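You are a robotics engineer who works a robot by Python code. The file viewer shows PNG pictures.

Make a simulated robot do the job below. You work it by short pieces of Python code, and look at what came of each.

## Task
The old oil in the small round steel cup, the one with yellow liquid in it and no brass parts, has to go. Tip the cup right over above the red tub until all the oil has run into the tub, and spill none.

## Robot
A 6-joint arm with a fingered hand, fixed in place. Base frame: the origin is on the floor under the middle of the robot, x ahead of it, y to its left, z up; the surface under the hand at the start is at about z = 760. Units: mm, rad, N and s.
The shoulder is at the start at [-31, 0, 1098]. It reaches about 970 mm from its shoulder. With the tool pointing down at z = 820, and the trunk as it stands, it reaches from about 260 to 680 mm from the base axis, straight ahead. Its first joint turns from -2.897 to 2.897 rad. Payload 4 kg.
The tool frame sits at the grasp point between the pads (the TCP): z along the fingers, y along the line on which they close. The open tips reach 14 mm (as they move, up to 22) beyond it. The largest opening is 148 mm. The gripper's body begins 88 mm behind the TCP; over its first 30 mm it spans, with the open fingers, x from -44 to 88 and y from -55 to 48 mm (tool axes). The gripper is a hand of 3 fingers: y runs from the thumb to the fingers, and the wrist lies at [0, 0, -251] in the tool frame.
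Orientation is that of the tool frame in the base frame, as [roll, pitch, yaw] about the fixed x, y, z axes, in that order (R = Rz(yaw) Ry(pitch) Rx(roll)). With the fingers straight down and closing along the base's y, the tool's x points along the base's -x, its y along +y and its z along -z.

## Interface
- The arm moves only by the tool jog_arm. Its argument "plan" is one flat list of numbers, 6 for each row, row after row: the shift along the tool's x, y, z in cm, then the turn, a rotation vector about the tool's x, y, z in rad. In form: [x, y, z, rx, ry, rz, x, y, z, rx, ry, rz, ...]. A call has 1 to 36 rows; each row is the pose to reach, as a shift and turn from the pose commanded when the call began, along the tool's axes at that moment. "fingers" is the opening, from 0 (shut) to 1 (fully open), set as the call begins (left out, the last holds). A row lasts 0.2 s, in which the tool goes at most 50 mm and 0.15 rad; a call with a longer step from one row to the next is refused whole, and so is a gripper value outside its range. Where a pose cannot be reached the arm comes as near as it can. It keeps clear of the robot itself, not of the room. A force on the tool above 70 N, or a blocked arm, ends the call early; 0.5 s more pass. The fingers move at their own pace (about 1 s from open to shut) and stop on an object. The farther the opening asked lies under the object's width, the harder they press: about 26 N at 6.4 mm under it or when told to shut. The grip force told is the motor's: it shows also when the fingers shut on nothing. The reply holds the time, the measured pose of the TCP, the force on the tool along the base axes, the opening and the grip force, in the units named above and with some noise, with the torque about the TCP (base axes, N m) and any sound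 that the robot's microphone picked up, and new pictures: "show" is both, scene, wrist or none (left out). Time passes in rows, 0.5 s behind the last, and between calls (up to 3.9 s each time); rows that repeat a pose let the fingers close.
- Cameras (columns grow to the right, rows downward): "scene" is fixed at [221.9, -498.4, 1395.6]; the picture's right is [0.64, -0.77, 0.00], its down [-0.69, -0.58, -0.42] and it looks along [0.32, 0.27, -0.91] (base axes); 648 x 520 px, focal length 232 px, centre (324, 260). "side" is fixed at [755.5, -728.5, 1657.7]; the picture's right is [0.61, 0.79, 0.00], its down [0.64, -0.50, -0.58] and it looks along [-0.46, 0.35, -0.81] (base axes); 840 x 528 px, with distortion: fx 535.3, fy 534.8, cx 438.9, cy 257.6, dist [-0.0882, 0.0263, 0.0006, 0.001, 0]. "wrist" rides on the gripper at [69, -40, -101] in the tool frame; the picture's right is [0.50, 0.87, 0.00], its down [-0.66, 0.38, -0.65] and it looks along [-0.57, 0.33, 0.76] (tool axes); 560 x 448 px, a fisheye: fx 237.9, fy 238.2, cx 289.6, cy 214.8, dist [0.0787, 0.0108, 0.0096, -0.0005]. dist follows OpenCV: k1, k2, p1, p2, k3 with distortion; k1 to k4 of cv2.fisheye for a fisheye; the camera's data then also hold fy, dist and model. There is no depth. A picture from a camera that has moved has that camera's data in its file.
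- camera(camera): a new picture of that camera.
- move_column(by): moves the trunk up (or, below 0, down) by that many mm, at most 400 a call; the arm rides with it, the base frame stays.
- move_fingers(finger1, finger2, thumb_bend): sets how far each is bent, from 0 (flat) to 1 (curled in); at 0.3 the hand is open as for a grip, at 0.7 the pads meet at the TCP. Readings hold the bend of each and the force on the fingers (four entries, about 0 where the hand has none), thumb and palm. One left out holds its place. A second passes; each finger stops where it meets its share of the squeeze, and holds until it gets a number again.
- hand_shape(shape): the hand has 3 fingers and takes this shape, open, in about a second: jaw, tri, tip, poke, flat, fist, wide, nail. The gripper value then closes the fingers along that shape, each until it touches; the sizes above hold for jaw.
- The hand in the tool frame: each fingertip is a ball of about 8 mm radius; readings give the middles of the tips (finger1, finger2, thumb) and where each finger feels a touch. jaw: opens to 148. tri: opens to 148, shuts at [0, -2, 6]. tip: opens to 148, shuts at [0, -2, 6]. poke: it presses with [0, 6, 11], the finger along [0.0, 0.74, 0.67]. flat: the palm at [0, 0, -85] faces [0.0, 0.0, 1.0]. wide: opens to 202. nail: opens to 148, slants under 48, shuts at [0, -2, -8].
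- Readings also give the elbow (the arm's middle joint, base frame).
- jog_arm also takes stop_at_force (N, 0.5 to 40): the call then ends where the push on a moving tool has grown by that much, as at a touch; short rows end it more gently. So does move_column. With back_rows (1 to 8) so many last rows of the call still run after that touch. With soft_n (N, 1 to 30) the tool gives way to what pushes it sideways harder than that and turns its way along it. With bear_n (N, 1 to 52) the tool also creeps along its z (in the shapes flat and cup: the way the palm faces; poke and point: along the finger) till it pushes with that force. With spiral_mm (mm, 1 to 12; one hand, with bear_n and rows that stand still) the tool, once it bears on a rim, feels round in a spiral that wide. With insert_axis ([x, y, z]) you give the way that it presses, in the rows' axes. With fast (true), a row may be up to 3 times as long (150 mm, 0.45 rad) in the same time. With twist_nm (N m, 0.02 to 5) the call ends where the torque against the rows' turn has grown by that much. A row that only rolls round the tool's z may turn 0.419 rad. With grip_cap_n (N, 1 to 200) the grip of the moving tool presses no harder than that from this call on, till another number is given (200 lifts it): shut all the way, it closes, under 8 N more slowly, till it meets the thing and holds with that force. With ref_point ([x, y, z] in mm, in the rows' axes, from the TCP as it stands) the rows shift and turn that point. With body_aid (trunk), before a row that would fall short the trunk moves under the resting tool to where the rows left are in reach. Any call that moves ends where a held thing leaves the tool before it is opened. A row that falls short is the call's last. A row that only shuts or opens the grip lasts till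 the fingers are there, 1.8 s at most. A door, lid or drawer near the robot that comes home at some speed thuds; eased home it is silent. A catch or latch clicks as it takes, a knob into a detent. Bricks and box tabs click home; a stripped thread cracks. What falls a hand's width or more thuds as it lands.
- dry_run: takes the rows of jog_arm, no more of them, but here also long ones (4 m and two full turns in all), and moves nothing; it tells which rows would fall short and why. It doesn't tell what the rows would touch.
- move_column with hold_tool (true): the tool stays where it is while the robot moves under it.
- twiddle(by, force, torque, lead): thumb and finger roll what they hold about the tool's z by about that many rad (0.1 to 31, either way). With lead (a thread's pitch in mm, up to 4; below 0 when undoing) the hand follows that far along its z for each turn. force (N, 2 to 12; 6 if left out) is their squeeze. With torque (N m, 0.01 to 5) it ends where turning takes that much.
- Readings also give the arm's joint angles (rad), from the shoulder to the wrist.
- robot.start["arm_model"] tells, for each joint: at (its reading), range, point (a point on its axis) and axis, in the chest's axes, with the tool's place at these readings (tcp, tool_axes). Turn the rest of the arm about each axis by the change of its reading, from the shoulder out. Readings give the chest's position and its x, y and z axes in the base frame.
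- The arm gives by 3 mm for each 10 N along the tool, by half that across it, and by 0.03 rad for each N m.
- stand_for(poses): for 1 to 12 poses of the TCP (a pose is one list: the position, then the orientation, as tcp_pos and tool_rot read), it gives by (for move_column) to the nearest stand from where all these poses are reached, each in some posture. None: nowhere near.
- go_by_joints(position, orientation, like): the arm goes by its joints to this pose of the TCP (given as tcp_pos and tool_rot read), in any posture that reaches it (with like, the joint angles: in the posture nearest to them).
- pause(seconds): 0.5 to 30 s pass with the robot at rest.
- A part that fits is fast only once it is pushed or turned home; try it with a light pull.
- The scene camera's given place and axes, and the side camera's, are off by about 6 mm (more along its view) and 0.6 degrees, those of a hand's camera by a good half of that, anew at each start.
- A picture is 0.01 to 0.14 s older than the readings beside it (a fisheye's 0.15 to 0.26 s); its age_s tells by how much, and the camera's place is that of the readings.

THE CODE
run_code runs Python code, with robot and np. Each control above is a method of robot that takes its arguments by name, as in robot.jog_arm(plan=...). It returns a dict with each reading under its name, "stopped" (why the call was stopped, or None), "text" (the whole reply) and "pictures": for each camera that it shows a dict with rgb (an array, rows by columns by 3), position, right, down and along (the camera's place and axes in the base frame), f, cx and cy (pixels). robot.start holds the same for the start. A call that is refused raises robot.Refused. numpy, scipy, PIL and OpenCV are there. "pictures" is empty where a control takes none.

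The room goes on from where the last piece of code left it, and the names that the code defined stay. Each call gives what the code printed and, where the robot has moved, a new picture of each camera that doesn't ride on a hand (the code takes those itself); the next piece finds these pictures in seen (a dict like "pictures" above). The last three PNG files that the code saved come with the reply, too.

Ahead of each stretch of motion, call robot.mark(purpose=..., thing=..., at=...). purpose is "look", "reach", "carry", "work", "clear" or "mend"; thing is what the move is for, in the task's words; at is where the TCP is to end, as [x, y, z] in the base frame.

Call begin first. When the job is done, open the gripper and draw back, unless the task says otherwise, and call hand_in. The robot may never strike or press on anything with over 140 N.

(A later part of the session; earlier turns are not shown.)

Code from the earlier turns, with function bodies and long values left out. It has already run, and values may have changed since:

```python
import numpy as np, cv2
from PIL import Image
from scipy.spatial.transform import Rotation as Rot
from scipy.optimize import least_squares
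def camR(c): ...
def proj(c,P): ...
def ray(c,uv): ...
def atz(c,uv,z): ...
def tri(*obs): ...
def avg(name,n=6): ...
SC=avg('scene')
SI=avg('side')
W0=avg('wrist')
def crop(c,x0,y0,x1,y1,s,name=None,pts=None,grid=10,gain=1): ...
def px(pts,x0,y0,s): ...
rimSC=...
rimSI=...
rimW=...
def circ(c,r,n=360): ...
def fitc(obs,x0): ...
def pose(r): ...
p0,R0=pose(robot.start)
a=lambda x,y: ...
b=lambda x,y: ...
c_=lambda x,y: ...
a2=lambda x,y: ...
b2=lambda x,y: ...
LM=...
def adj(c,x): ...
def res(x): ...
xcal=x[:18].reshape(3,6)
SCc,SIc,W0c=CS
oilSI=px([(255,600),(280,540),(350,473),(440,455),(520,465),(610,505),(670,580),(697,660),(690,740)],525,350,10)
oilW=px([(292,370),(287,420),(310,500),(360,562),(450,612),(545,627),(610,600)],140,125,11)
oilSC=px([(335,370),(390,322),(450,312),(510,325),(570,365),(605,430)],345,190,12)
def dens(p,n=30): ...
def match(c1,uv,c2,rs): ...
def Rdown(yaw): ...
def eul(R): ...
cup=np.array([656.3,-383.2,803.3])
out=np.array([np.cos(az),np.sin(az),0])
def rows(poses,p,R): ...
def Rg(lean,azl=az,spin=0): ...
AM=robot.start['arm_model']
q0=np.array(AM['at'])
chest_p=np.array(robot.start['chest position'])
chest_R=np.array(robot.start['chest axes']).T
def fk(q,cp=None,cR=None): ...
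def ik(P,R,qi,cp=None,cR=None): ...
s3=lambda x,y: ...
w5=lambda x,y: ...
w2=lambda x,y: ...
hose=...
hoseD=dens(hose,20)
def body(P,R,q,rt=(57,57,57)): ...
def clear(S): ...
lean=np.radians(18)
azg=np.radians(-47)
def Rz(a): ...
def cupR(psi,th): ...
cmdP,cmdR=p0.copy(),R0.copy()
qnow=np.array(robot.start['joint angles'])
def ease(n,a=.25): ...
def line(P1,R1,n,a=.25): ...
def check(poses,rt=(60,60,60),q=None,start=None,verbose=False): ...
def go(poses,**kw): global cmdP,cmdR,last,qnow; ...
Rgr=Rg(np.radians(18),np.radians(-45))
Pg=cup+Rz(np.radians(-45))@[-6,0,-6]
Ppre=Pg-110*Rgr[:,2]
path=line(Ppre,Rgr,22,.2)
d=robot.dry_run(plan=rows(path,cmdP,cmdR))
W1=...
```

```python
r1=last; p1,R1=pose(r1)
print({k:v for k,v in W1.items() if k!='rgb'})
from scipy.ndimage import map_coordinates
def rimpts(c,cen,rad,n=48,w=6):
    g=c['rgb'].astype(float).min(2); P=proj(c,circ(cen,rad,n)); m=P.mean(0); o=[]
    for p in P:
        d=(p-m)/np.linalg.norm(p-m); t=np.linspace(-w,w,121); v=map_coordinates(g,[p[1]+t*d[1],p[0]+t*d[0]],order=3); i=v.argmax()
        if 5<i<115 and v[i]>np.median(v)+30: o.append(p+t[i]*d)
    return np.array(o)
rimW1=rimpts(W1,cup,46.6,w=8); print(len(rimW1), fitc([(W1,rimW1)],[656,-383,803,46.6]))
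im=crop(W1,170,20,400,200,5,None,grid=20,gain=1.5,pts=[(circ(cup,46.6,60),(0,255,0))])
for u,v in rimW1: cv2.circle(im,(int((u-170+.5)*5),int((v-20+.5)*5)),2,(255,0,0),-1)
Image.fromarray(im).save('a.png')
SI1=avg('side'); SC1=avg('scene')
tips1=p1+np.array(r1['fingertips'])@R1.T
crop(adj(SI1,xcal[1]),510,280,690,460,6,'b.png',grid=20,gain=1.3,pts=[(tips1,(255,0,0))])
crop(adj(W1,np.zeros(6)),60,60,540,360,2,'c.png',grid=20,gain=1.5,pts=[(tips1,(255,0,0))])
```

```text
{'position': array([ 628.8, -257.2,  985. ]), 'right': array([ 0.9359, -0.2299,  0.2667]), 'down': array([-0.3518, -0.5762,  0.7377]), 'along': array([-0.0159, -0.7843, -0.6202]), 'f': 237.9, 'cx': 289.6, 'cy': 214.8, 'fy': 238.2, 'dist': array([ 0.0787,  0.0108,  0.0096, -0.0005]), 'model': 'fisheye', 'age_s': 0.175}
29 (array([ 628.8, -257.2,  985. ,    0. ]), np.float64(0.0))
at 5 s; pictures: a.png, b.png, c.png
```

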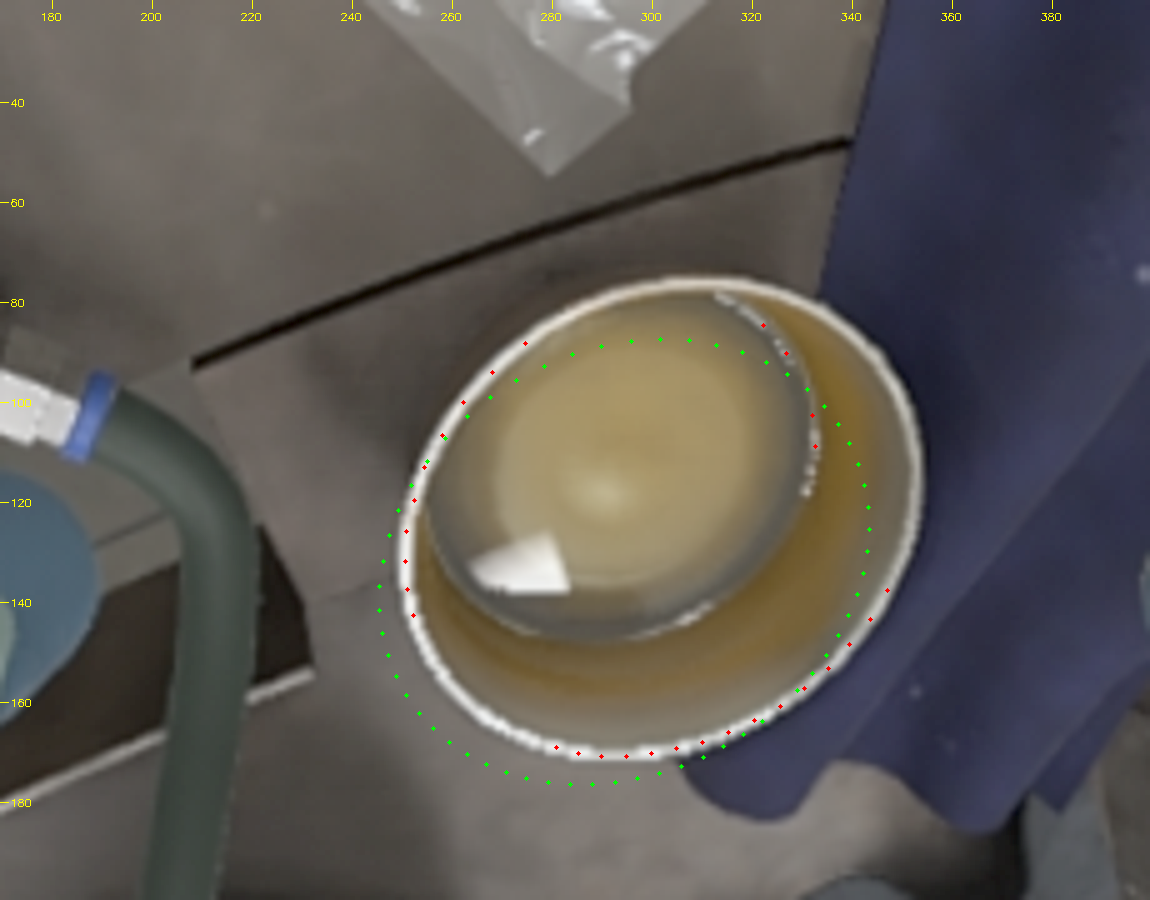

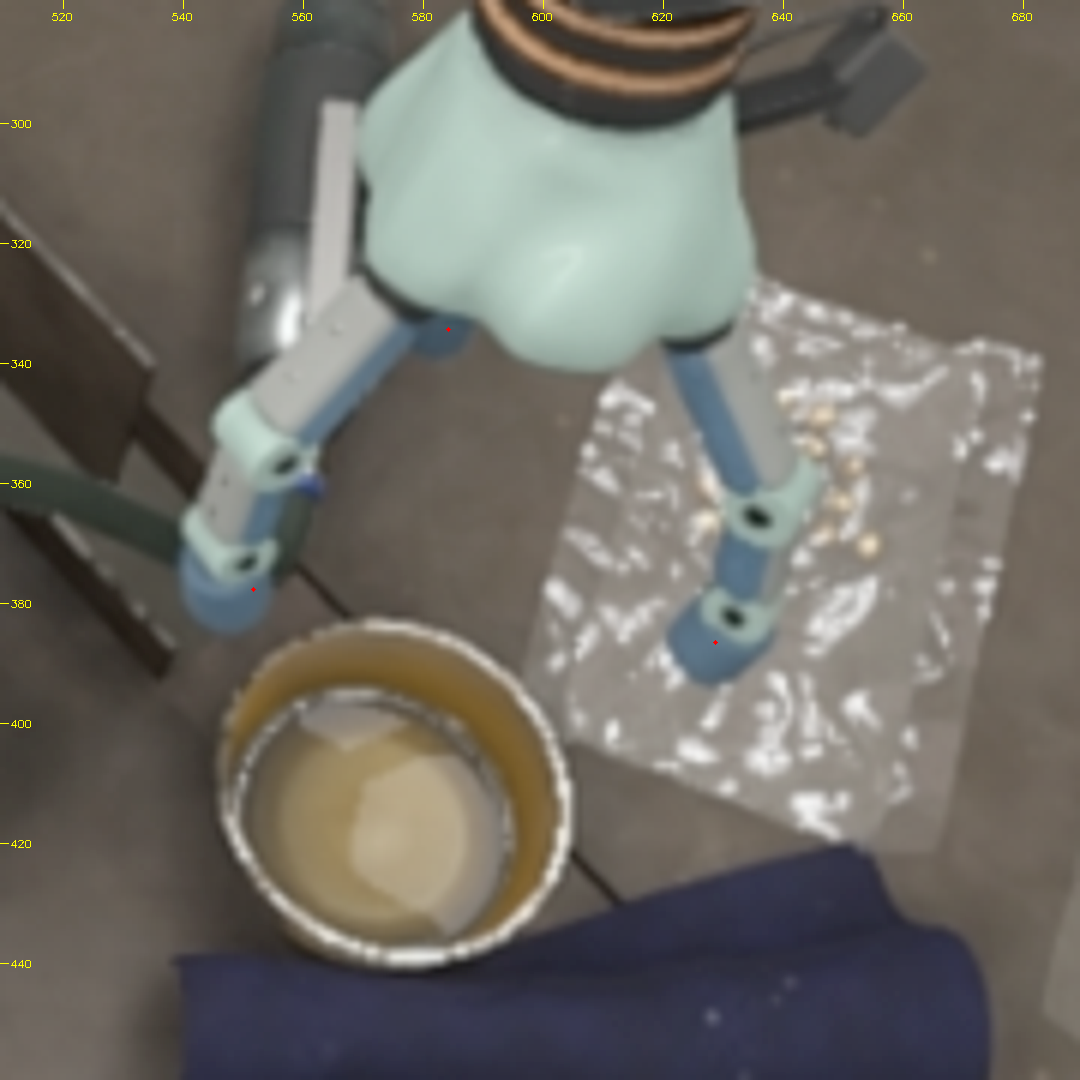

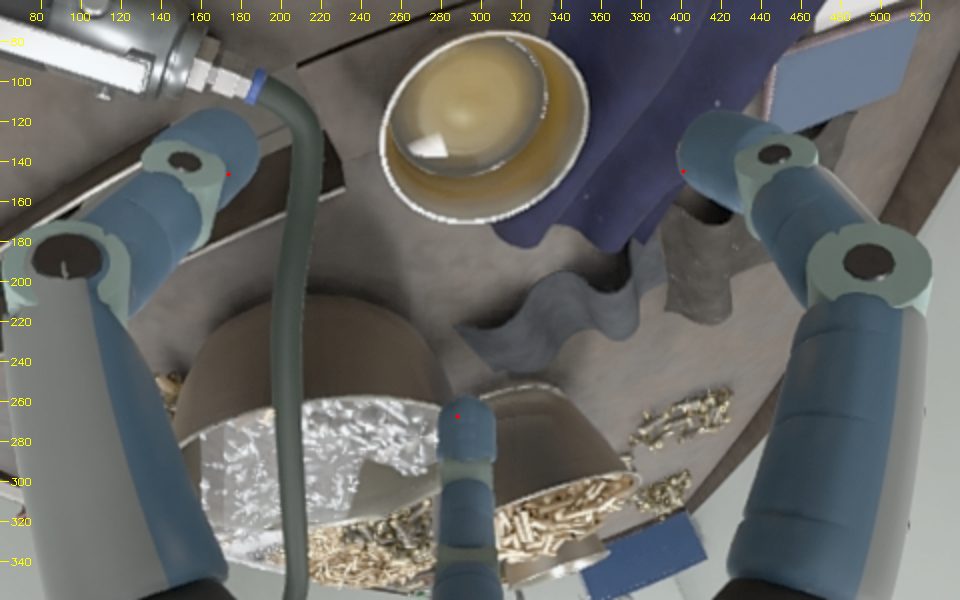

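```python
crop(W1,320,0,560,200,5,'a.png',grid=20,gain=1.6)
crop(SI,520,340,760,528,5,'b.png',grid=20,gain=1.6)
crop(W0,130,120,250,290,7,'c.png',grid=20,gain=1.6)
```

```text
at 5 s; pictures: a.png, b.png, c.png
```

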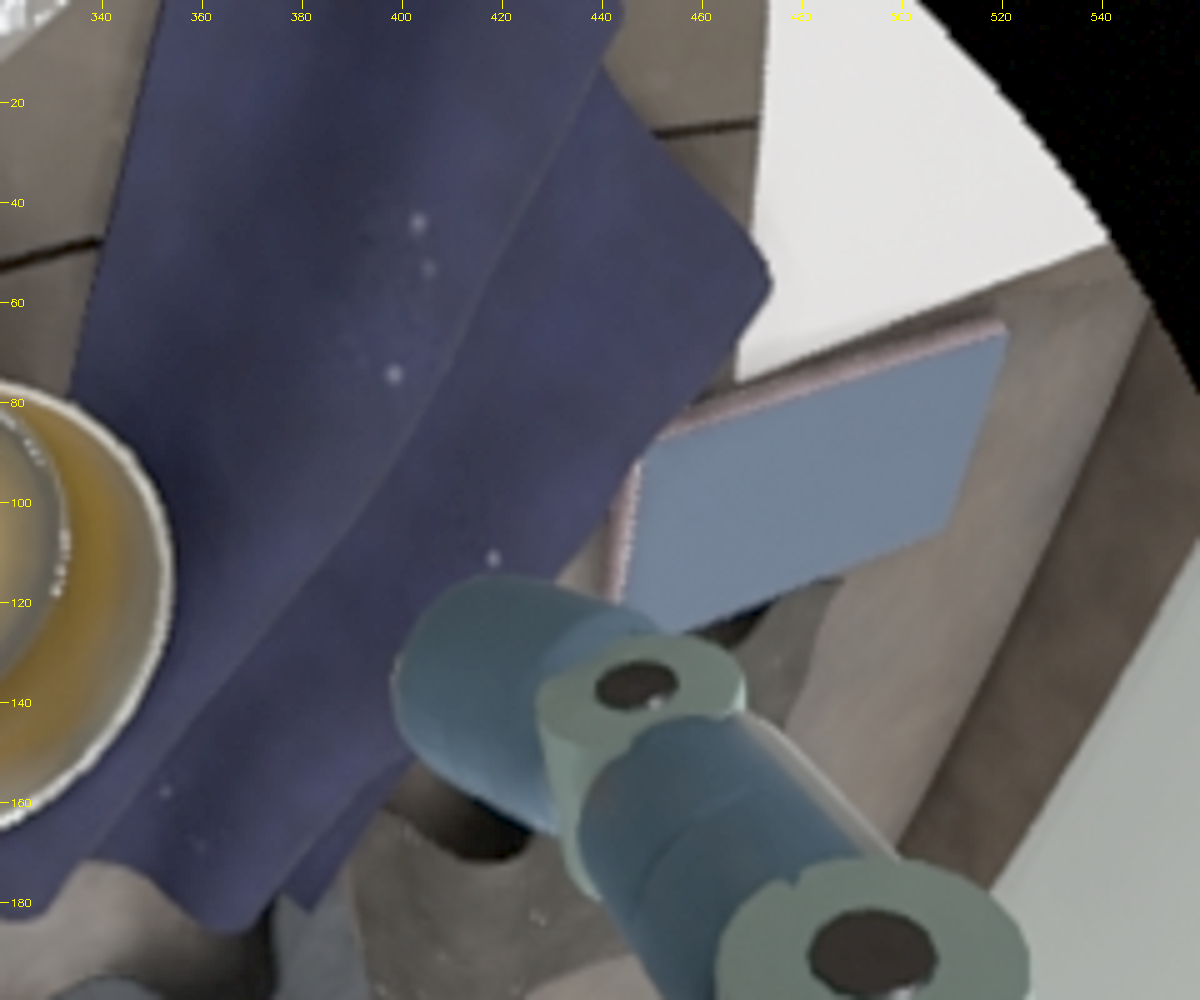

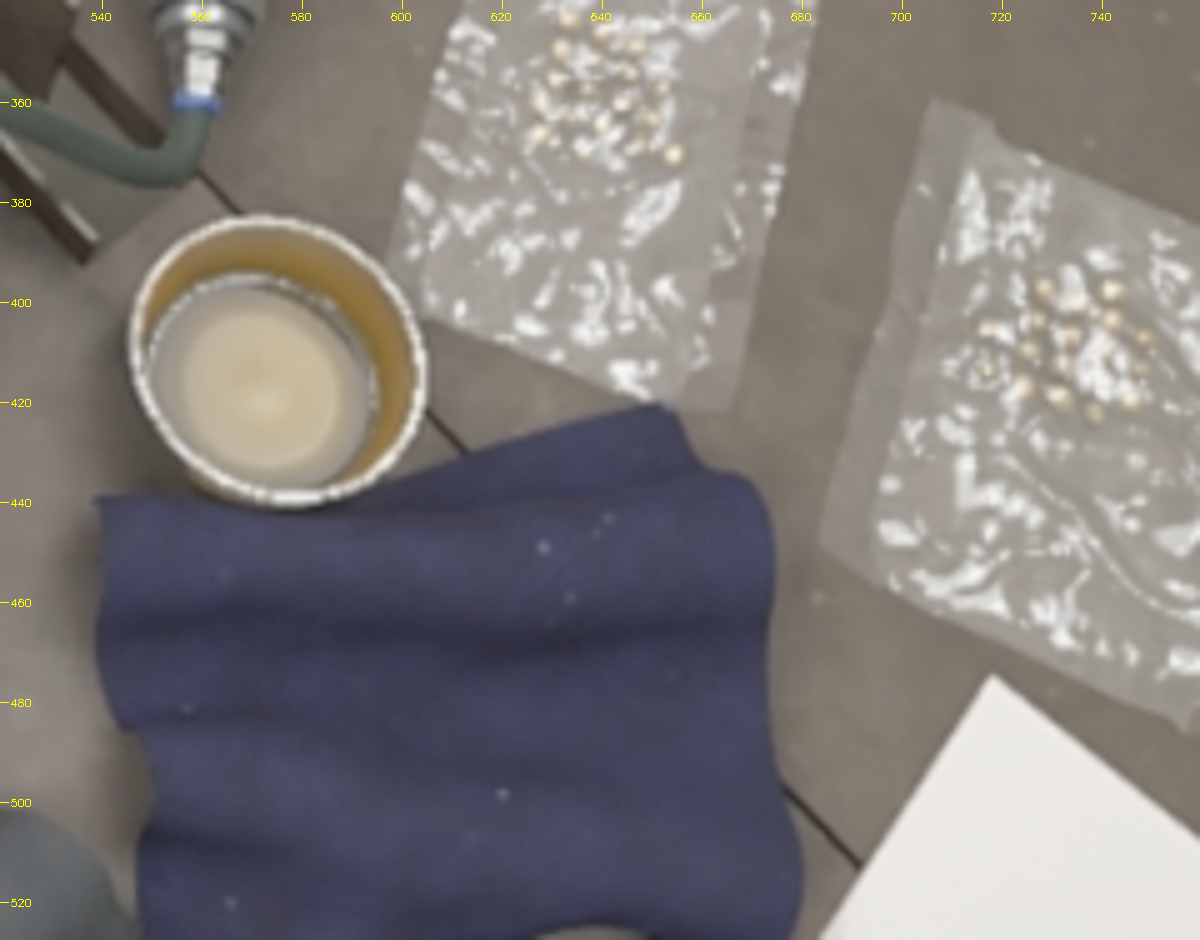

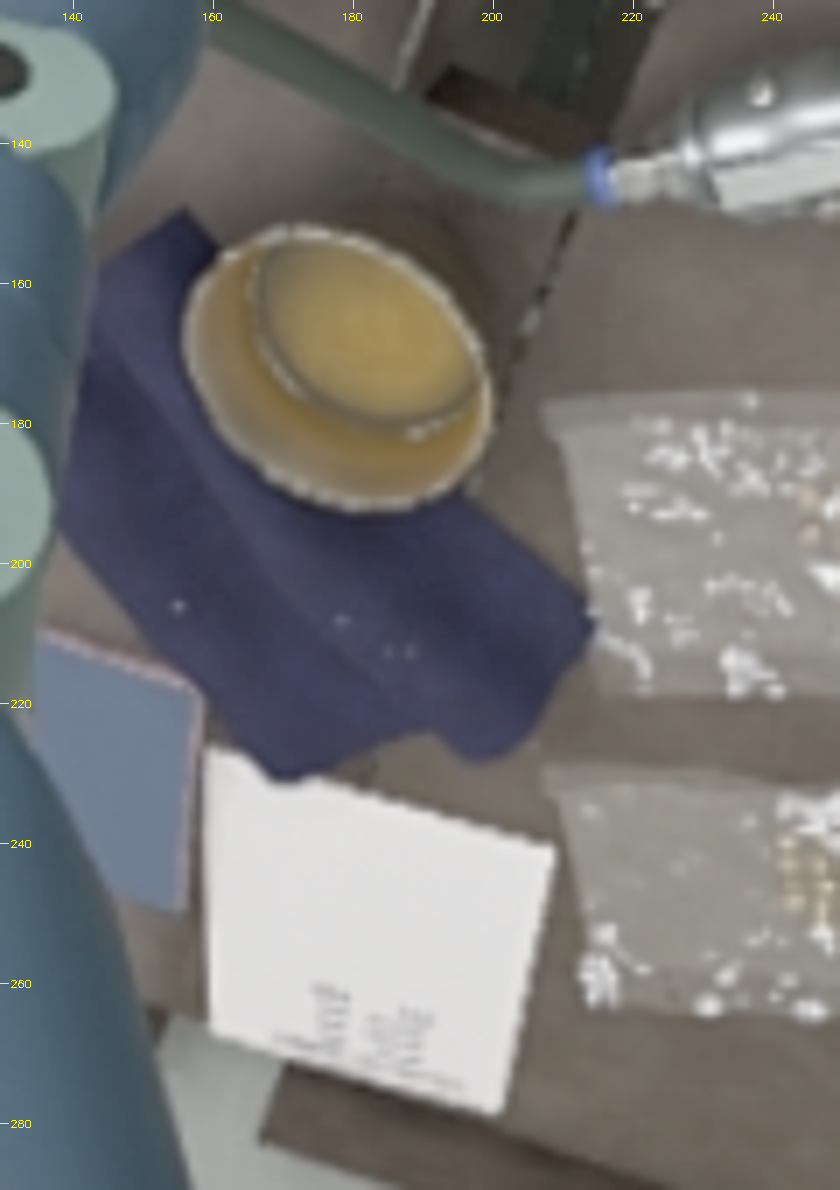

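```python
d1=lambda x,y:px([(x,y)],320,0,5)[0]; d2=lambda x,y:px([(x,y)],520,340,5)[0]; d3=lambda x,y:px([(x,y)],130,120,7)[0]; d4=lambda x,y:px([(x,y)],170,20,5)[0]; d5=lambda x,y:px([(x,y)],510,280,6)[0]
L2={k:dict(v) for k,v in LM.items()}
L2['blue'][3]=d4(88,416)
L2['s1']={1:d2(543,547),2:d3(341,620),3:d1(394,374)}
L2['s2']={1:d2(608,518),2:d3(409,651),3:d1(418,222)}
L2['s3']={1:d2(503,794),2:d3(179,606),3:d1(493,558)}
L2['s4']={1:d2(188,709),3:d1(166,791)}
L2['s5']={1:d5(566,421),3:d4(267,209)}
L2['paper2']={2:d3(205,745),3:d1(736,381)}
L2['bagc']={2:d3(541,400),3:d4(549,176)}
L2['seam']={2:d3(577,213),3:d4(192,364)}
L2['lipc']={1:d2(97,247),3:d4(313,674)}
# rim in W1, refined from a shifted guess
g=W1['rgb'].astype(float).min(2)
guess=px([(405,550),(425,468),(492,372),(600,305),(720,283),(820,310),(890,380),(917,480),(887,590),(780,706),(625,756),(500,722),(425,645)],170,20,5)
m=guess.mean(0); rimW1=[]
for p in guess:
    d=(p-m)/np.linalg.norm(p-m); t=np.linspace(-2.5,2.5,51); v=map_coordinates(g,[p[1]+t*d[1],p[0]+t*d[0]],order=3); w_=np.maximum(v-(v.max()+v.min())/2,0); rimW1.append(p+(t@w_/w_.sum())*d)
rimW1=np.array(rimW1)
def wcam(c,Rt,x):  # hand-eye error x in tool axes
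    return adj(c,np.r_[Rt@x[:3],Rt@x[3:]])
# dots: (cam, config, finger angle, side(+1 = toward larger angle), joint, uv)
dots=[(0,0,-90,1,0,a(493,442)),(0,0,-90,1,1,a(533,539)),(0,0,30,-1,0,a(133,396)),(0,0,30,-1,1,a(130,484)),
(1,0,-90,-1,0,s3(317,802)),(1,0,-90,-1,1,s3(257,926)),(1,0,150,1,0,s3(782,761)),(1,0,150,1,1,s3(798,875)),
(2,0,-90,1,0,w5(532,938)),(2,0,-90,1,1,w5(628,648)),(2,0,30,-1,0,w2(973,381)),(2,0,30,-1,1,w2(923,262)),
(1,1,150,-1,0,d5(286,465)),(1,1,150,-1,1,d5(245,563)),(1,1,30,1,0,d5(757,517)),(1,1,30,1,1,d5(733,616)),
(3,1,-90,1,0,w2(187,376)),(3,1,-90,1,1,w2(306,281)),(3,1,30,-1,0,d1(873,953)),(3,1,30,-1,1,d1(636,685))]
names=list(L2); cams1=[SC,SI,W0,W1]
P0=np.array([tri(*[(cams1[i],np.array(uv)) for i,uv in L2[n].items()])[0] for n in names])
def getc(x):
    cs=[adj(SC,x[:6]),adj(SI,x[6:12]),wcam(W0,R0,x[12:18]),wcam(W1,R1,x[12:18])]
    cs[2]=adj(cs[2],x[18:24]); cs[3]=adj(cs[3],x[24:30]); return cs
def res(x,show=False):
    cs=getc(x); o=[]
    for i,(sp,sr) in enumerate([(5,.008),(5,.008),(3,.005),(.7,.002),(.7,.002)]):
        o+=list(x[6*i:6*i+3]/sp)+list(x[6*i+3:6*i+6]/sr)
    cu=x[30:34]; F=x[34:42].reshape(2,2,2); hw=x[42:44]; P=x[44:].reshape(-1,3)
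    for n,p in zip(names,P):
        for i,uv in L2[n].items():
            e=proj(cs[i],p)[0]-uv; o+=list(e/.6)
            if show and np.abs(e).max()>1: print(n,i,e.round(1))
    for i,pts in enumerate([rimSC,rimSI,rimW,rimW1]):
        for p in pts:
            q=atz(cs[i],p,cu[2]); o.append((np.hypot(*(q[:2]-cu[:2]))-cu[3])/(1.5,1,1.2,.6)[i])
    for ci,k,an,sd,j,uv in dots:
        an=np.radians(an); t=F[k,j,0]*np.array([np.cos(an),np.sin(an),0])+[0,0,F[k,j,1]]+sd*hw[j]*np.array([-np.sin(an),np.cos(an),0])
        pp,RR=((p0,R0),(p1,R1))[k]; c=cs[ci]
        if ci==2: c=wcam(W0,R0,x[12:18])
        if ci==3: c=wcam(W1,R1,x[12:18])
        e=proj(c,pp+RR@t)[0]-uv; o+=list(e/(1.0 if ci<2 else 1.5))
        if show: print('dot',ci,k,e.round(1))
    zs=[P[names.index(n)][2] for n in ('paper','speck','speck2','s5','paper2','seam')]
    o+=list((np.array(zs)-np.mean(zs))/2)
    o.append((np.mean(zs)-761)/6)
    return np.array(o)
r=least_squares(res,np.r_[xcal[0],xcal[1],np.zeros(18),656,-383,803,46,68,-49,80,-17,68,-49,72,-16,11,10,P0.ravel()],x_scale='jac',loss='soft_l1',f_scale=1.5,max_nfev=40)
x=r.x; np.set_printoptions(suppress=True); print(x[:30].reshape(5,6).round(4)); print('cup',x[30:34],'rms',np.std(r.fun)); print(x[34:44].round(1)); res(x,True)
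for n,p in zip(names,x[44:].reshape(-1,3)): print(n,p.round(1))
cov=np.linalg.inv(r.jac.T@r.jac); print(np.sqrt(np.diag(cov))[30:34]); xB=x.copy()
```

```text
[[ 1.2331 -3.2931  4.4284  0.0036 -0.0013 -0.0007]
 [-1.8253 -1.3432 -7.7621 -0.0036 -0.0061  0.0045]
 [-6.2964  0.1833  2.6415 -0.0061 -0.0078 -0.0026]
 [ 0.0056  0.2153 -0.0878  0.0008  0.0001  0.001 ]
 [-0.2427 -0.0721 -0.0081 -0.0007  0.0003 -0.0007]]
cup [ 659.05504338 -379.79835299  809.59761455   46.29147231] rms 2.354461642264156
[ 66.4 -50.7  78.5 -17.9  69.  -53.1  71.1 -18.1   9.7   7.8]
blue 1 [0.2 1.1]
blue 2 [1.1 0.4]
s5 1 [-3.2  1. ]
seam 2 [1.3 0.2]
lipc 1 [-0.7 -1. ]
dot 0 0 [0.1 0.2]
dot 0 0 [0.3 0.1]
dot 0 0 [-0.2 -0.1]
dot 0 0 [-0.2  0.1]
dot 1 0 [ 0.3 -0.1]
dot 1 0 [-0.3 -0.1]
dot 1 0 [-0.4  0.3]
dot 1 0 [0.1 0.3]
dot 2 0 [0.6 0.7]
dot 2 0 [ 2.5 -0.1]
dot 2 0 [ 0.8 -0.7]
dot 2 0 [1.8 0.7]
dot 1 1 [-0.1 -0.2]
dot 1 1 [ 0.4 -0.5]
dot 1 1 [0.3 0. ]
dot 1 1 [-0.3 -0.1]
dot 3 1 [-0.3  0.9]
dot 3 1 [-9.9 -3.4]
dot 3 1 [-0.5 -0.9]
dot 3 1 [-4.2  1.3]
brushtip [512.7 -79.5 772.1]
brushend [406.2 117.8 769.5]
grindtip [ 427.7 -159.8  788.4]
blue [ 575.5 -329.   786.9]
paper [ 874.1 -255.6  767.7]
redhole [626.  329.6 782.6]
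speck [443.7 -24.4 768.4]
speck2 [ 314.2 -296.6  773. ]
bag1 [ 736.5 -113.5  780.2]
bag2 [ 811.6 -274.6  782.1]
wirehole [679.  197.9 784.8]
cloth [ 651.6 -447.5  772.7]
sdtip [ 148.  -411.7  768.4]
sdneck [ 200.3 -412.6  775. ]
corner [ 134.2 -393.1  786.4]
br1 [ 260.8 -456.7  774. ]
br2 [ 257.3 -530.   784.7]
br3 [ 372.6 -613.9  775.9]
br4 [ 296.2 -610.2  788.5]
br5 [ 277.3 -550.7  788.7]
br6 [ 328.1 -588.2  779.7]
br7 [ 280.  -493.6  789.1]
br8 [ 354.7 -555.1  791.1]
br9 [ 347.2 -537.7  788.1]
s1 [ 754.6 -356.7  805.9]
s2 [ 761.5 -331.6  801.6]
s3 [ 797.7 -415.9  789.7]
s4 [ 719.2 -469.   773.1]
s5 [ 618.7 -293.2  854. ]
paper2 [ 892.  -399.2  768.4]
bagc [ 659.4 -322.   779.6]
seam [ 593.7 -331.1  778.6]
lipc [ 590.  -392.4  788.5]
[0.99769159 1.05102981 3.65876309 0.24202714]
at 5 s; pictures: none, as the robot has not moved
```

```python
dots=[d for d in dots if not (d[0]>=2 and d[4]==1)]
for k in ('s5','seam'): L2.pop(k)
old=names; names=list(L2); Pold=xB[44:].reshape(-1,3); P0=np.array([Pold[old.index(n)] for n in names])
def res(x,show=False,zprior=8):
    cs=getc(x); o=[]
    for i,(sp,sr) in enumerate([(5,.008),(5,.008),(3,.005),(.7,.002),(.7,.002)]):
        o+=list(x[6*i:6*i+3]/sp)+list(x[6*i+3:6*i+6]/sr)
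    cu=x[30:34]; F=x[34:42].reshape(2,2,2); hw=x[42:44]; P=x[44:].reshape(-1,3)
    for n,p in zip(names,P):
        for i,uv in L2[n].items():
            e=proj(cs[i],p)[0]-uv; o+=list(e/.5)
            if show and np.abs(e).max()>.8: print(n,i,e.round(1))
    for i,pts in enumerate([rimSC,rimSI,rimW,rimW1]):
        ee=[]
        for p in pts:
            q=atz(cs[i],p,cu[2]); ee.append(np.hypot(*(q[:2]-cu[:2]))-cu[3]); o.append(ee[-1]/(1.5,1,1.2,.5)[i])
        if show: print('rim',i,np.round(ee,1))
    for ci,k,an,sd,j,uv in dots:
        an=np.radians(an); t=F[k,j,0]*np.array([np.cos(an),np.sin(an),0])+[0,0,F[k,j,1]]+sd*hw[j]*np.array([-np.sin(an),np.cos(an),0])
        pp,RR=((p0,R0),(p1,R1))[k]; c=cs[ci]
        if ci==2: c=wcam(W0,R0,x[12:18])
        if ci==3: c=wcam(W1,R1,x[12:18])
        e=proj(c,pp+RR@t)[0]-uv; o+=list(e/(.6 if ci<2 else 1.5))
        if show and np.abs(e).max()>.8: print('dot',ci,k,e.round(1))
    zs=[P[names.index(n)][2] for n in ('paper','speck','speck2','paper2')]
    o+=list((np.array(zs)-np.mean(zs))/2)
    o.append((np.mean(zs)-761)/zprior)
    return np.array(o)
r=least_squares(res,np.r_[xB[:44],P0.ravel()],x_scale='jac',loss='soft_l1',f_scale=2,max_nfev=40)
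x=r.x; print(r.status,x[:30].reshape(5,6).round(4)); print('cup',x[30:34],'rms',np.std(r.fun)); print(x[34:44].round(1)); res(x,True)
for n,p in zip(names,x[44:].reshape(-1,3)): print(n,p.round(1))
cov=np.linalg.inv(r.jac.T@r.jac); print(np.sqrt(np.diag(cov))[30:34]); xB=x.copy(); CS=getc(xB)
oilW1=px([(430,520),(465,590),(530,630),(600,640),(690,618),(760,560),(805,490),(815,430),(790,355),(725,298)],170,20,5)
print('oil',fitc([(CS[0],oilSC),(CS[1],oilSI),(CS[2],oilW),(CS[3],oilW1)],[656,-383,780,42]))
for nm,ci,pts in [('SI',1,[d2(200,171),d2(240,213),d2(428,415),d2(465,452),d2(783,787),d2(858,865)]),('W1',3,[d4(195,364),d4(500,243),d4(845,143),d1(655,134),d1(755,124)]),('W0',2,[d3(575,216),d3(520,355)])]:
    for z in (755,765): print(nm,z,[atz(CS[ci],p,z)[:2].round(1) for p in pts])
```

```text
2 [[ 2.5282 -2.5877  5.6172  0.0013  0.0006  0.0008]
 [-3.8786  0.5768 -5.3629 -0.0066 -0.0086  0.0042]
 [-6.9974  0.6754  2.1784 -0.0034 -0.0057 -0.0046]
 [ 0.0045  0.2348 -0.0362  0.0009 -0.0001  0.0005]
 [-0.2051 -0.1758 -0.0411 -0.0003  0.0003 -0.0003]]
cup [ 659.02126057 -379.92717835  809.73253403   46.24396992] rms 0.4660763546848271
[ 66.  -51.1  77.9 -18.7  68.6 -53.4  71.6 -18.1   9.1   7.6]
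blue 1 [0.2 0.9]
blue 2 [1.  0.5]
lipc 1 [-0.7 -1. ]
rim 0 [ 0.1  0.3 -0.4  0.4  0.6  0.2 -0.1 -0.3  0.4 -0.5  0.2  0.1  1.4]
rim 1 [ 0.4  0.2  0.1 -0.  -0.1 -0.7 -0.3  0.1  0.1  0.3 -0.2 -0.2 -0.1 -0.1
  0.3 -0.3]
rim 2 [ 0.1  0.  -0.5 -0.1  0.3  0.   0.1  1.1  0.4  0.5  0.8  1.   0.9  0.2
 -0.4 -0.2  0.7]
rim 3 [-0.  -0.1 -0.2 -0.1 -0.2  0.1  0.  -0.  -0.3  0.   0.2 -0.1 -0.1]
dot 3 1 [-0.8 -0.6]
brushtip [512.7 -79.2 770.6]
brushend [405.8 119.2 766.7]
grindtip [ 427.6 -159.8  787.5]
blue [ 575.3 -329.3  787.4]
paper [ 875.1 -254.6  765.2]
redhole [626.1 332.  779.2]
speck [443.5 -22.5 764.4]
speck2 [ 313.8 -296.6  764.6]
bag1 [ 736.8 -113.   778.8]
bag2 [ 811.9 -274.3  781.2]
wirehole [679.2 199.6 782.1]
cloth [ 651.7 -447.7  772.8]
sdtip [ 147.8 -412.1  767.8]
sdneck [ 200.3 -413.1  774.8]
corner [ 133.9 -393.4  785.6]
br1 [ 260.9 -457.2  774.3]
br2 [ 257.5 -530.5  785.5]
br3 [ 372.8 -614.4  777.2]
br4 [ 296.5 -610.7  789.8]
br5 [ 277.5 -551.2  789.6]
br6 [ 328.3 -588.7  780.9]
br7 [ 280.2 -494.1  789.7]
br8 [ 354.9 -555.6  792.1]
br9 [ 347.3 -538.2  789.1]
s1 [ 754.7 -356.6  805.8]
s2 [ 761.6 -331.6  801.4]
s3 [ 798.  -415.8  789.3]
s4 [ 719.4 -469.   772.7]
paper2 [ 897.1 -400.9  764. ]
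bagc [ 659.2 -322.1  779.7]
lipc [ 590.  -392.7  788.6]
[0.83537162 0.90168214 3.03625926 0.21320995]
oil (array([ 659.3, -379.8,  781.6,   37.8]), np.float64(0.71))
SI 755 [array([ 587.7, -331.1]), array([ 607.9, -331. ]), array([ 699.8, -331.9]), array([ 716.5, -331.4]), array([ 855.3, -331.1]), array([ 885.7, -330.8])]
SI 765 [array([ 589.5, -335.5]), array([ 609.5, -335.5]), array([ 700.4, -336.3]), array([ 716.9, -335.8]), array([ 854.1, -335.5]), array([ 884.2, -335.2])]
W1 755 [array([ 590.3, -339.2]), array([ 651.3, -338.4]), array([ 721.3, -338.7]), array([ 863. , -337.5]), array([ 895.9, -337.8])]
W1 765 [array([ 591.8, -335.9]), array([ 650.1, -335.1]), array([ 717. , -335.4]), array([ 852.6, -334.2]), array([ 884. , -334.5])]
W0 755 [array([ 609.8, -335.9]), array([ 665.2, -335.7])]
W0 765 [array([ 603.9, -335.2]), array([ 657.9, -335. ])]
at 5 s; pictures: none, as the robot has not moved
```

```python
cup=xB[30:33].copy(); hose[1:]+=[5,3,3]; hose[0]+=[5,3,0]; hoseD=dens(hose,20)
azg=np.radians(-45); Rgr=Rg(np.radians(16.5),azg)
Pg=cup+Rz(azg)@[-10,0,0]; Pg[2]=797.0
def tipsat(P,R,rs): return np.array([P+R@[r*np.cos(np.radians(an)),r*np.sin(np.radians(an)),6] for an,r in zip((30,150,-90),rs)])
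for rs in [(68,68,49),(58,58,41)]:
    T=tipsat(Pg,Rgr,rs); print(T.round(1),'gap',(np.hypot(*(T[:,:2]-cup[:2]).T)-(47.2-0.3*(cup[2]-T[:,2]))-8.4).round(1))
Pmid=Pg-34*Rgr[:,2]
path=line(Pmid,Rgr,7,.4); check(path,(68,68,49))
print(robot.dry_run(plan=rows(path+[(Pg,Rgr)],cmdP,cmdR))['text'])
robot.mark(purpose='reach',thing='small round steel cup with the old oil',at=[float(v) for v in Pg])
r=robot.move_fingers(finger1=0.378,finger2=0.378,thumb_bend=0.478); print(r['text'])
```

```text
[[ 717.8 -355.5  800.9]
 [ 634.6 -438.8  800.9]
 [ 619.9 -340.8  777.3]] gap [10.8 10.8  9.4]
[[ 708.3 -358.2  799.5]
 [ 637.3 -429.2  799.5]
 [ 625.4 -346.3  779.6]] gap [1.4 1.4 1. ]
n 7 max step [17.89   0.006] clear [180.  89.  73. 131.  16.] ikerr 0.0 
 qmin [ 0.47  0.92  0.    0.71 -0.04  0.85  0.35] qmax [ 0.47  1.13  0.    0.94 -0.03  0.89  0.35] dq [0.   0.05 0.   0.06 0.   0.01 0.  ]
every row is in reach
fingertips at the last pose, as now bent (base frame): [[717.0, -355.0, 801.0], [636.0, -436.0, 801.0], [609.0, -328.0, 772.0]]
t: 5.9
tcp_pos: [627.7, -353.0, 901.0]
tool_rot: [2.83, -0.001, 0.787]
force: [0.8, -0.2, -0.3]
mean force: [-0.05, -0.18, 0.07]
wrist_torque: [-0.03, -0.03, 0.0]
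grip_width: 88.2
gripper_force: 0.2
shape: fingers
bend: [0.37, 0.37, 0.44]
finger forces: [0.0, 0.0, 0.0, 0.1, 0.1, 0.0]
fingertips: [[58.8, 35.2, 6.3], [-58.9, 35.6, 6.1], [0.4, -50.5, 6.9]]
joint angles: [0.469, 0.915, 0.0, 0.951, -0.04, 0.843, 0.354]
elbow: [279.7, -143.9, 1247.5]
trunk travel left (down, up): [-250.0, 67.0]
chest position: [-60.6, -0.0, 1102.3]
chest axes: [[0.988, 0.0, -0.1542], [0.0, 1.0, 0.0], [0.1542, 0.0, 0.988]]
at 6 s; pictures: scene, side
```

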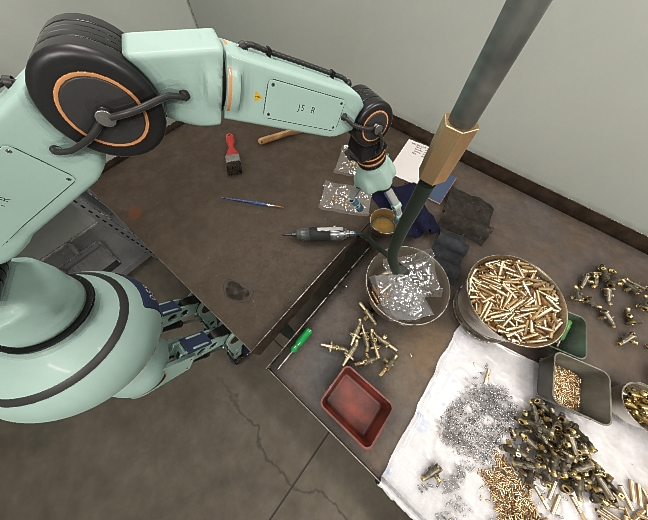

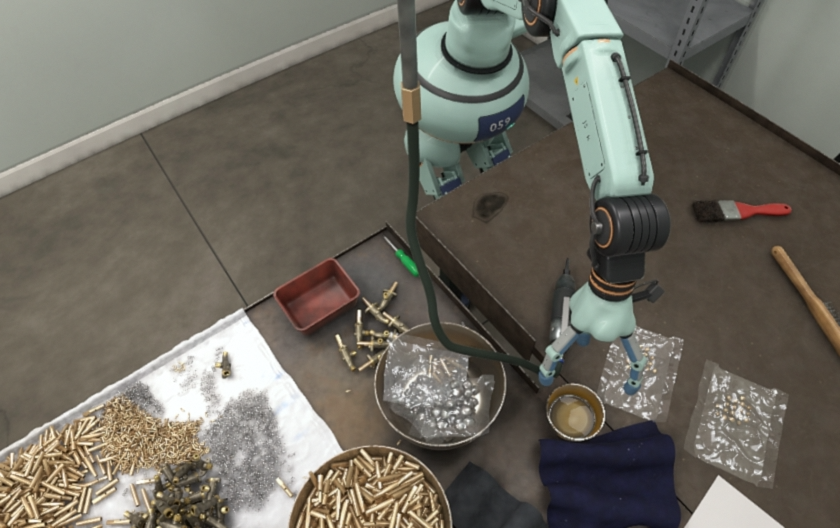

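```python
cmdP=np.array([627.8,-353.1,901.0]); cmdR=R1.copy()
path=line(Pmid,Rgr,7,.4)
r2=go(path); p2,R2=pose(r2)
W2=avg('wrist'); W2c=wcam(W2,R2,xB[12:18])
tips2=p2+np.array(r2['fingertips'])@R2.T; print(tips2)
crop(W2c,100,40,500,340,3,'a.png',grid=20,gain=1.5,pts=[(circ(cup,46.2,60),(0,255,0)),(tips2,(255,0,0))])
SI2=avg('side'); crop(adj(SI2,xB[6:12]),510,300,690,480,6,'b.png',grid=20,gain=1.3,pts=[(tips2,(255,0,0))])
```

```text
t: 7.8
tcp_pos: [643.9, -367.0, 829.6]
tool_rot: [2.853, -0.001, 0.785]
force: [-0.9, 0.1, -0.4]
wrist_torque: [0.01, 0.0, 0.01]
grip_width: 89.2
gripper_force: 0.1
shape: fingers
bend: [0.37, 0.37, 0.43]
finger forces: [0.1, 0.1, 0.0, 0.1, 0.0, 0.0]
fingertips: [[58.8, 35.2, 6.3], [-58.9, 35.6, 6.1], [0.5, -51.2, 6.8]]
joint angles: [0.469, 1.124, 0.0, 0.726, -0.031, 0.878, 0.347]
elbow: [304.6, -157.9, 1176.9]
joints allow a turn about the tool's z of: [2.618, -3.316]
trunk travel left (down, up): [-250.0, 67.0]
chest position: [-60.6, -0.1, 1102.3]
chest axes: [[0.9881, 0.0, -0.1541], [0.0, 1.0, 0.0001], [0.1541, -0.0001, 0.9881]]
err [-1.2 -1.   0. ] [ 0.0003 -0.0011 -0.0004]
[[ 710.61026617 -350.58019406  833.63737055]
 [ 627.58129726 -434.00468104  833.82524083]
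 [ 610.94368627 -333.28020536  808.51003   ]]
at 8 s; pictures: scene, side, a.png, b.png
```

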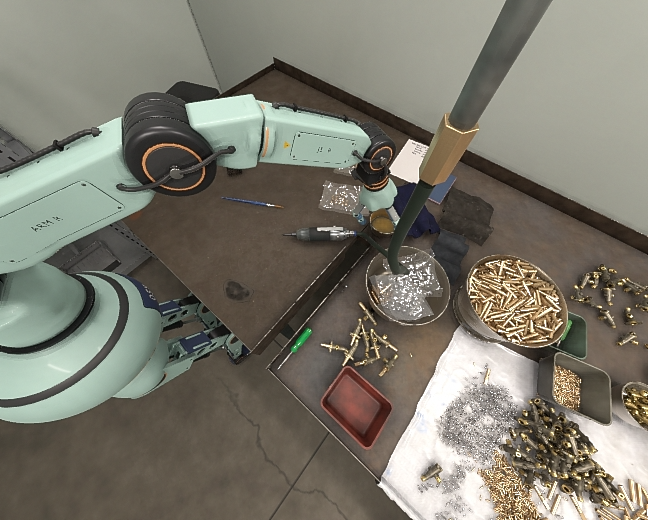

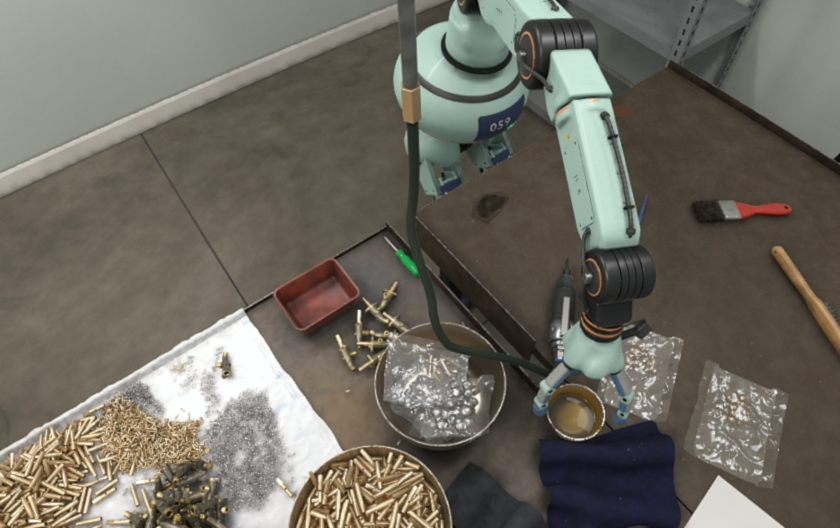

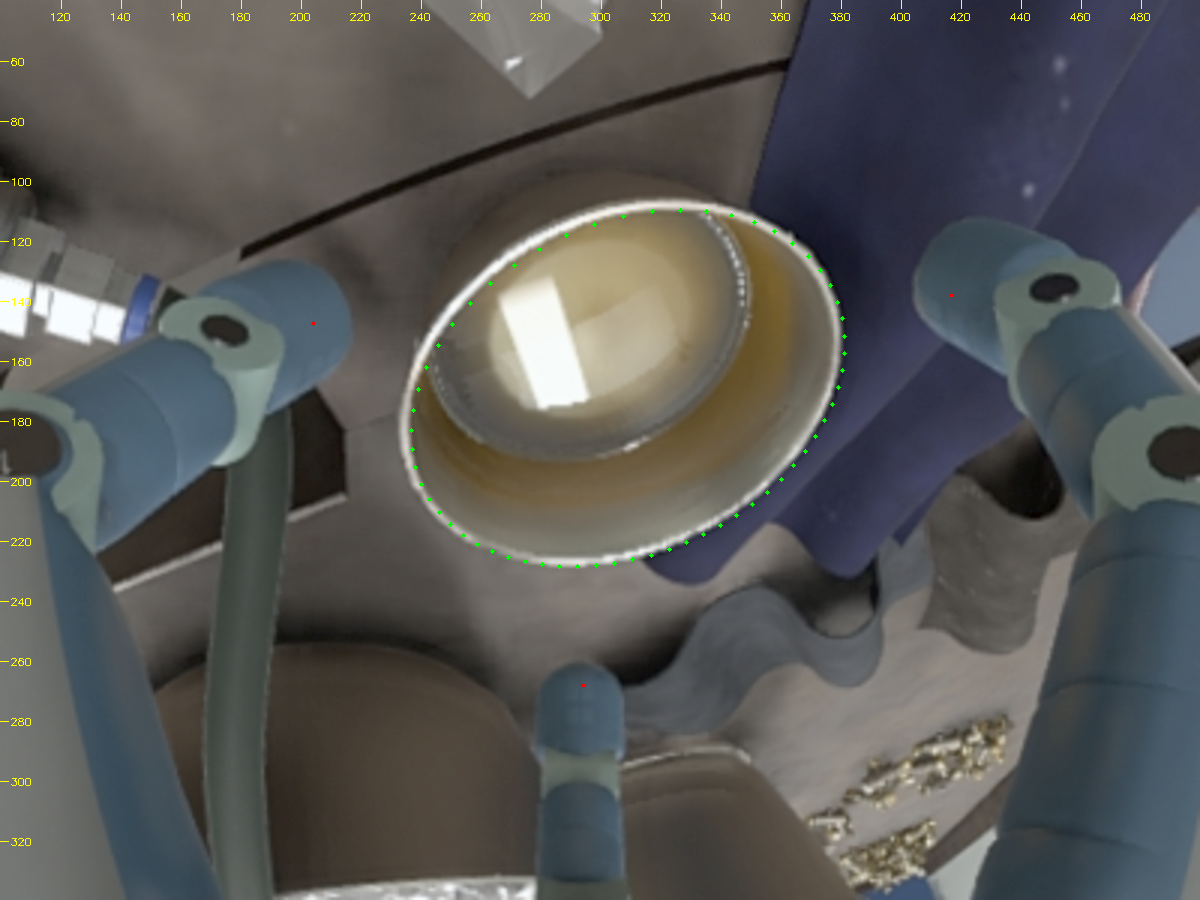

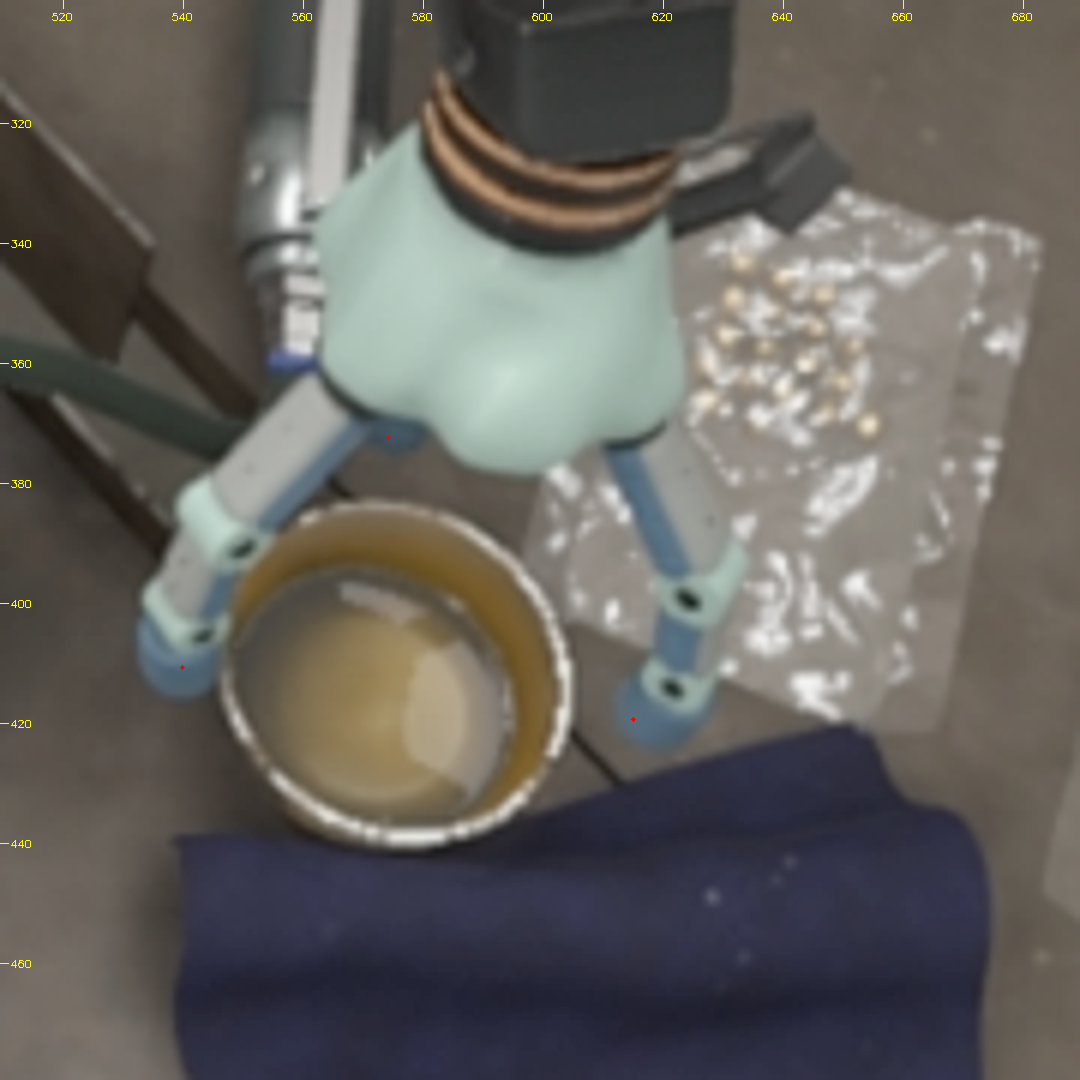

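```python
def rimfine(c,P3,w=4):
    g=c['rgb'].astype(float).min(2); P=proj(c,P3); m=P.mean(0); o=[]
    for p in P:
        d=(p-m)/np.linalg.norm(p-m); t=np.linspace(-w,w,81); v=map_coordinates(g,[p[1]+t*d[1],p[0]+t*d[0]],order=3); i=v.argmax()
        if 8<i<72 and v[i]>max(v[0],v[-1])+35:
            w_=np.maximum(v-(v[i]+max(v[0],v[-1]))/2,0); o.append(p+(t@w_/w_.sum())*d)
    return np.array(o)
rimW2=rimfine(W2c,circ(cup,46.2,40)); print(len(rimW2))
f=fitc([(CS[3],rimW1),(W2c,rimW2),(CS[2],rimW),(CS[1],rimSI)],[659,-380,809,46.2]); print(f, fitc([(CS[3],rimW1),(W2c,rimW2)],[659,-380,809,46.2]))
e3=lambda x,y:px([(x,y)],100,40,3)[0]
for z in (760,764,768): print(z,[atz(W2c,p,z)[:2].round(1) for p in (e3(245,253),e3(500,148),e3(785,66))])
cup=np.array([f[0][0],f[0][1],f[0][2]])
Pg=cup+Rz(azg)@[-10,0,0]; Pg[2]=cup[2]-12.5
print(Pg,tipsat(Pg,Rgr,(68.7,68.7,51)))
if abs(cup[2]-809.7)<3:
    cmdP=p2.copy()
    r3=go(line(Pg,Rgr,8,.3),stop_at_force=5); p3,R3=pose(r3)
    W3=avg('wrist'); W3c=wcam(W3,R3,xB[12:18]); tips3=p3+np.array(r3['fingertips'])@R3.T; print(tips3)
    crop(W3c,100,40,500,340,3,'a.png',grid=20,gain=1.5,pts=[(circ(cup,46.2,60),(0,255,0)),(tips3,(255,0,0))])
```

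```text
36
(array([ 658.8, -379.5,  808.6,   46.2]), np.float64(0.74)) (array([ 659. , -382.9,  804.9,   47.6]), np.float64(0.51))
760 [array([ 591. , -336.8]), array([ 651.4, -336.3]), array([ 718.5, -336.5])]
764 [array([ 592.3, -335.2]), array([ 651.1, -334.7]), array([ 716.5, -334.9])]
768 [array([ 593.7, -333.6]), array([ 650.9, -333.1]), array([ 714.5, -333.3])]
[ 651.72893219 -372.42893219  796.1       ] [[ 718.2927792  -354.85280653  800.10300868]
 [ 634.15280653 -438.9927792   800.10300868]
 [ 618.35652249 -339.05652249  775.86229901]]
t: 9.9
tcp_pos: [653.2, -372.9, 797.0]
tool_rot: [2.853, -0.001, 0.785]
force: [0.2, 0.1, 0.3]
wrist_torque: [-0.03, 0.02, -0.01]
grip_width: 89.2
gripper_force: 0.1
shape: fingers
bend: [0.37, 0.37, 0.43]
finger forces: [0.0, 0.0, 0.0, 0.1, 0.0, 0.0]
fingertips: [[58.8, 35.2, 6.3], [-58.9, 35.6, 6.1], [0.5, -51.2, 6.8]]
joint angles: [0.469, 1.253, 0.0, 0.553, -0.03, 0.922, 0.347]
elbow: [306.5, -167.2, 1127.3]
joints allow a turn about the tool's z of: [2.618, -3.316]
trunk travel left (down, up): [-250.0, 67.0]
chest position: [-60.6, -0.1, 1102.3]
chest axes: [[0.988, 0.0, -0.1542], [0.0, 1.0, 0.0001], [0.1542, -0.0001, 0.988]]
err [ 1.5 -0.5  0.9] [ 0.0003 -0.0011 -0.0004]
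[[ 719.91026617 -356.48019406  801.03737055]
 [ 636.88129726 -439.90468104  801.22524083]
 [ 620.24368627 -339.18020536  775.91003   ]]
at 10 s; pictures: scene, side, a.png
```

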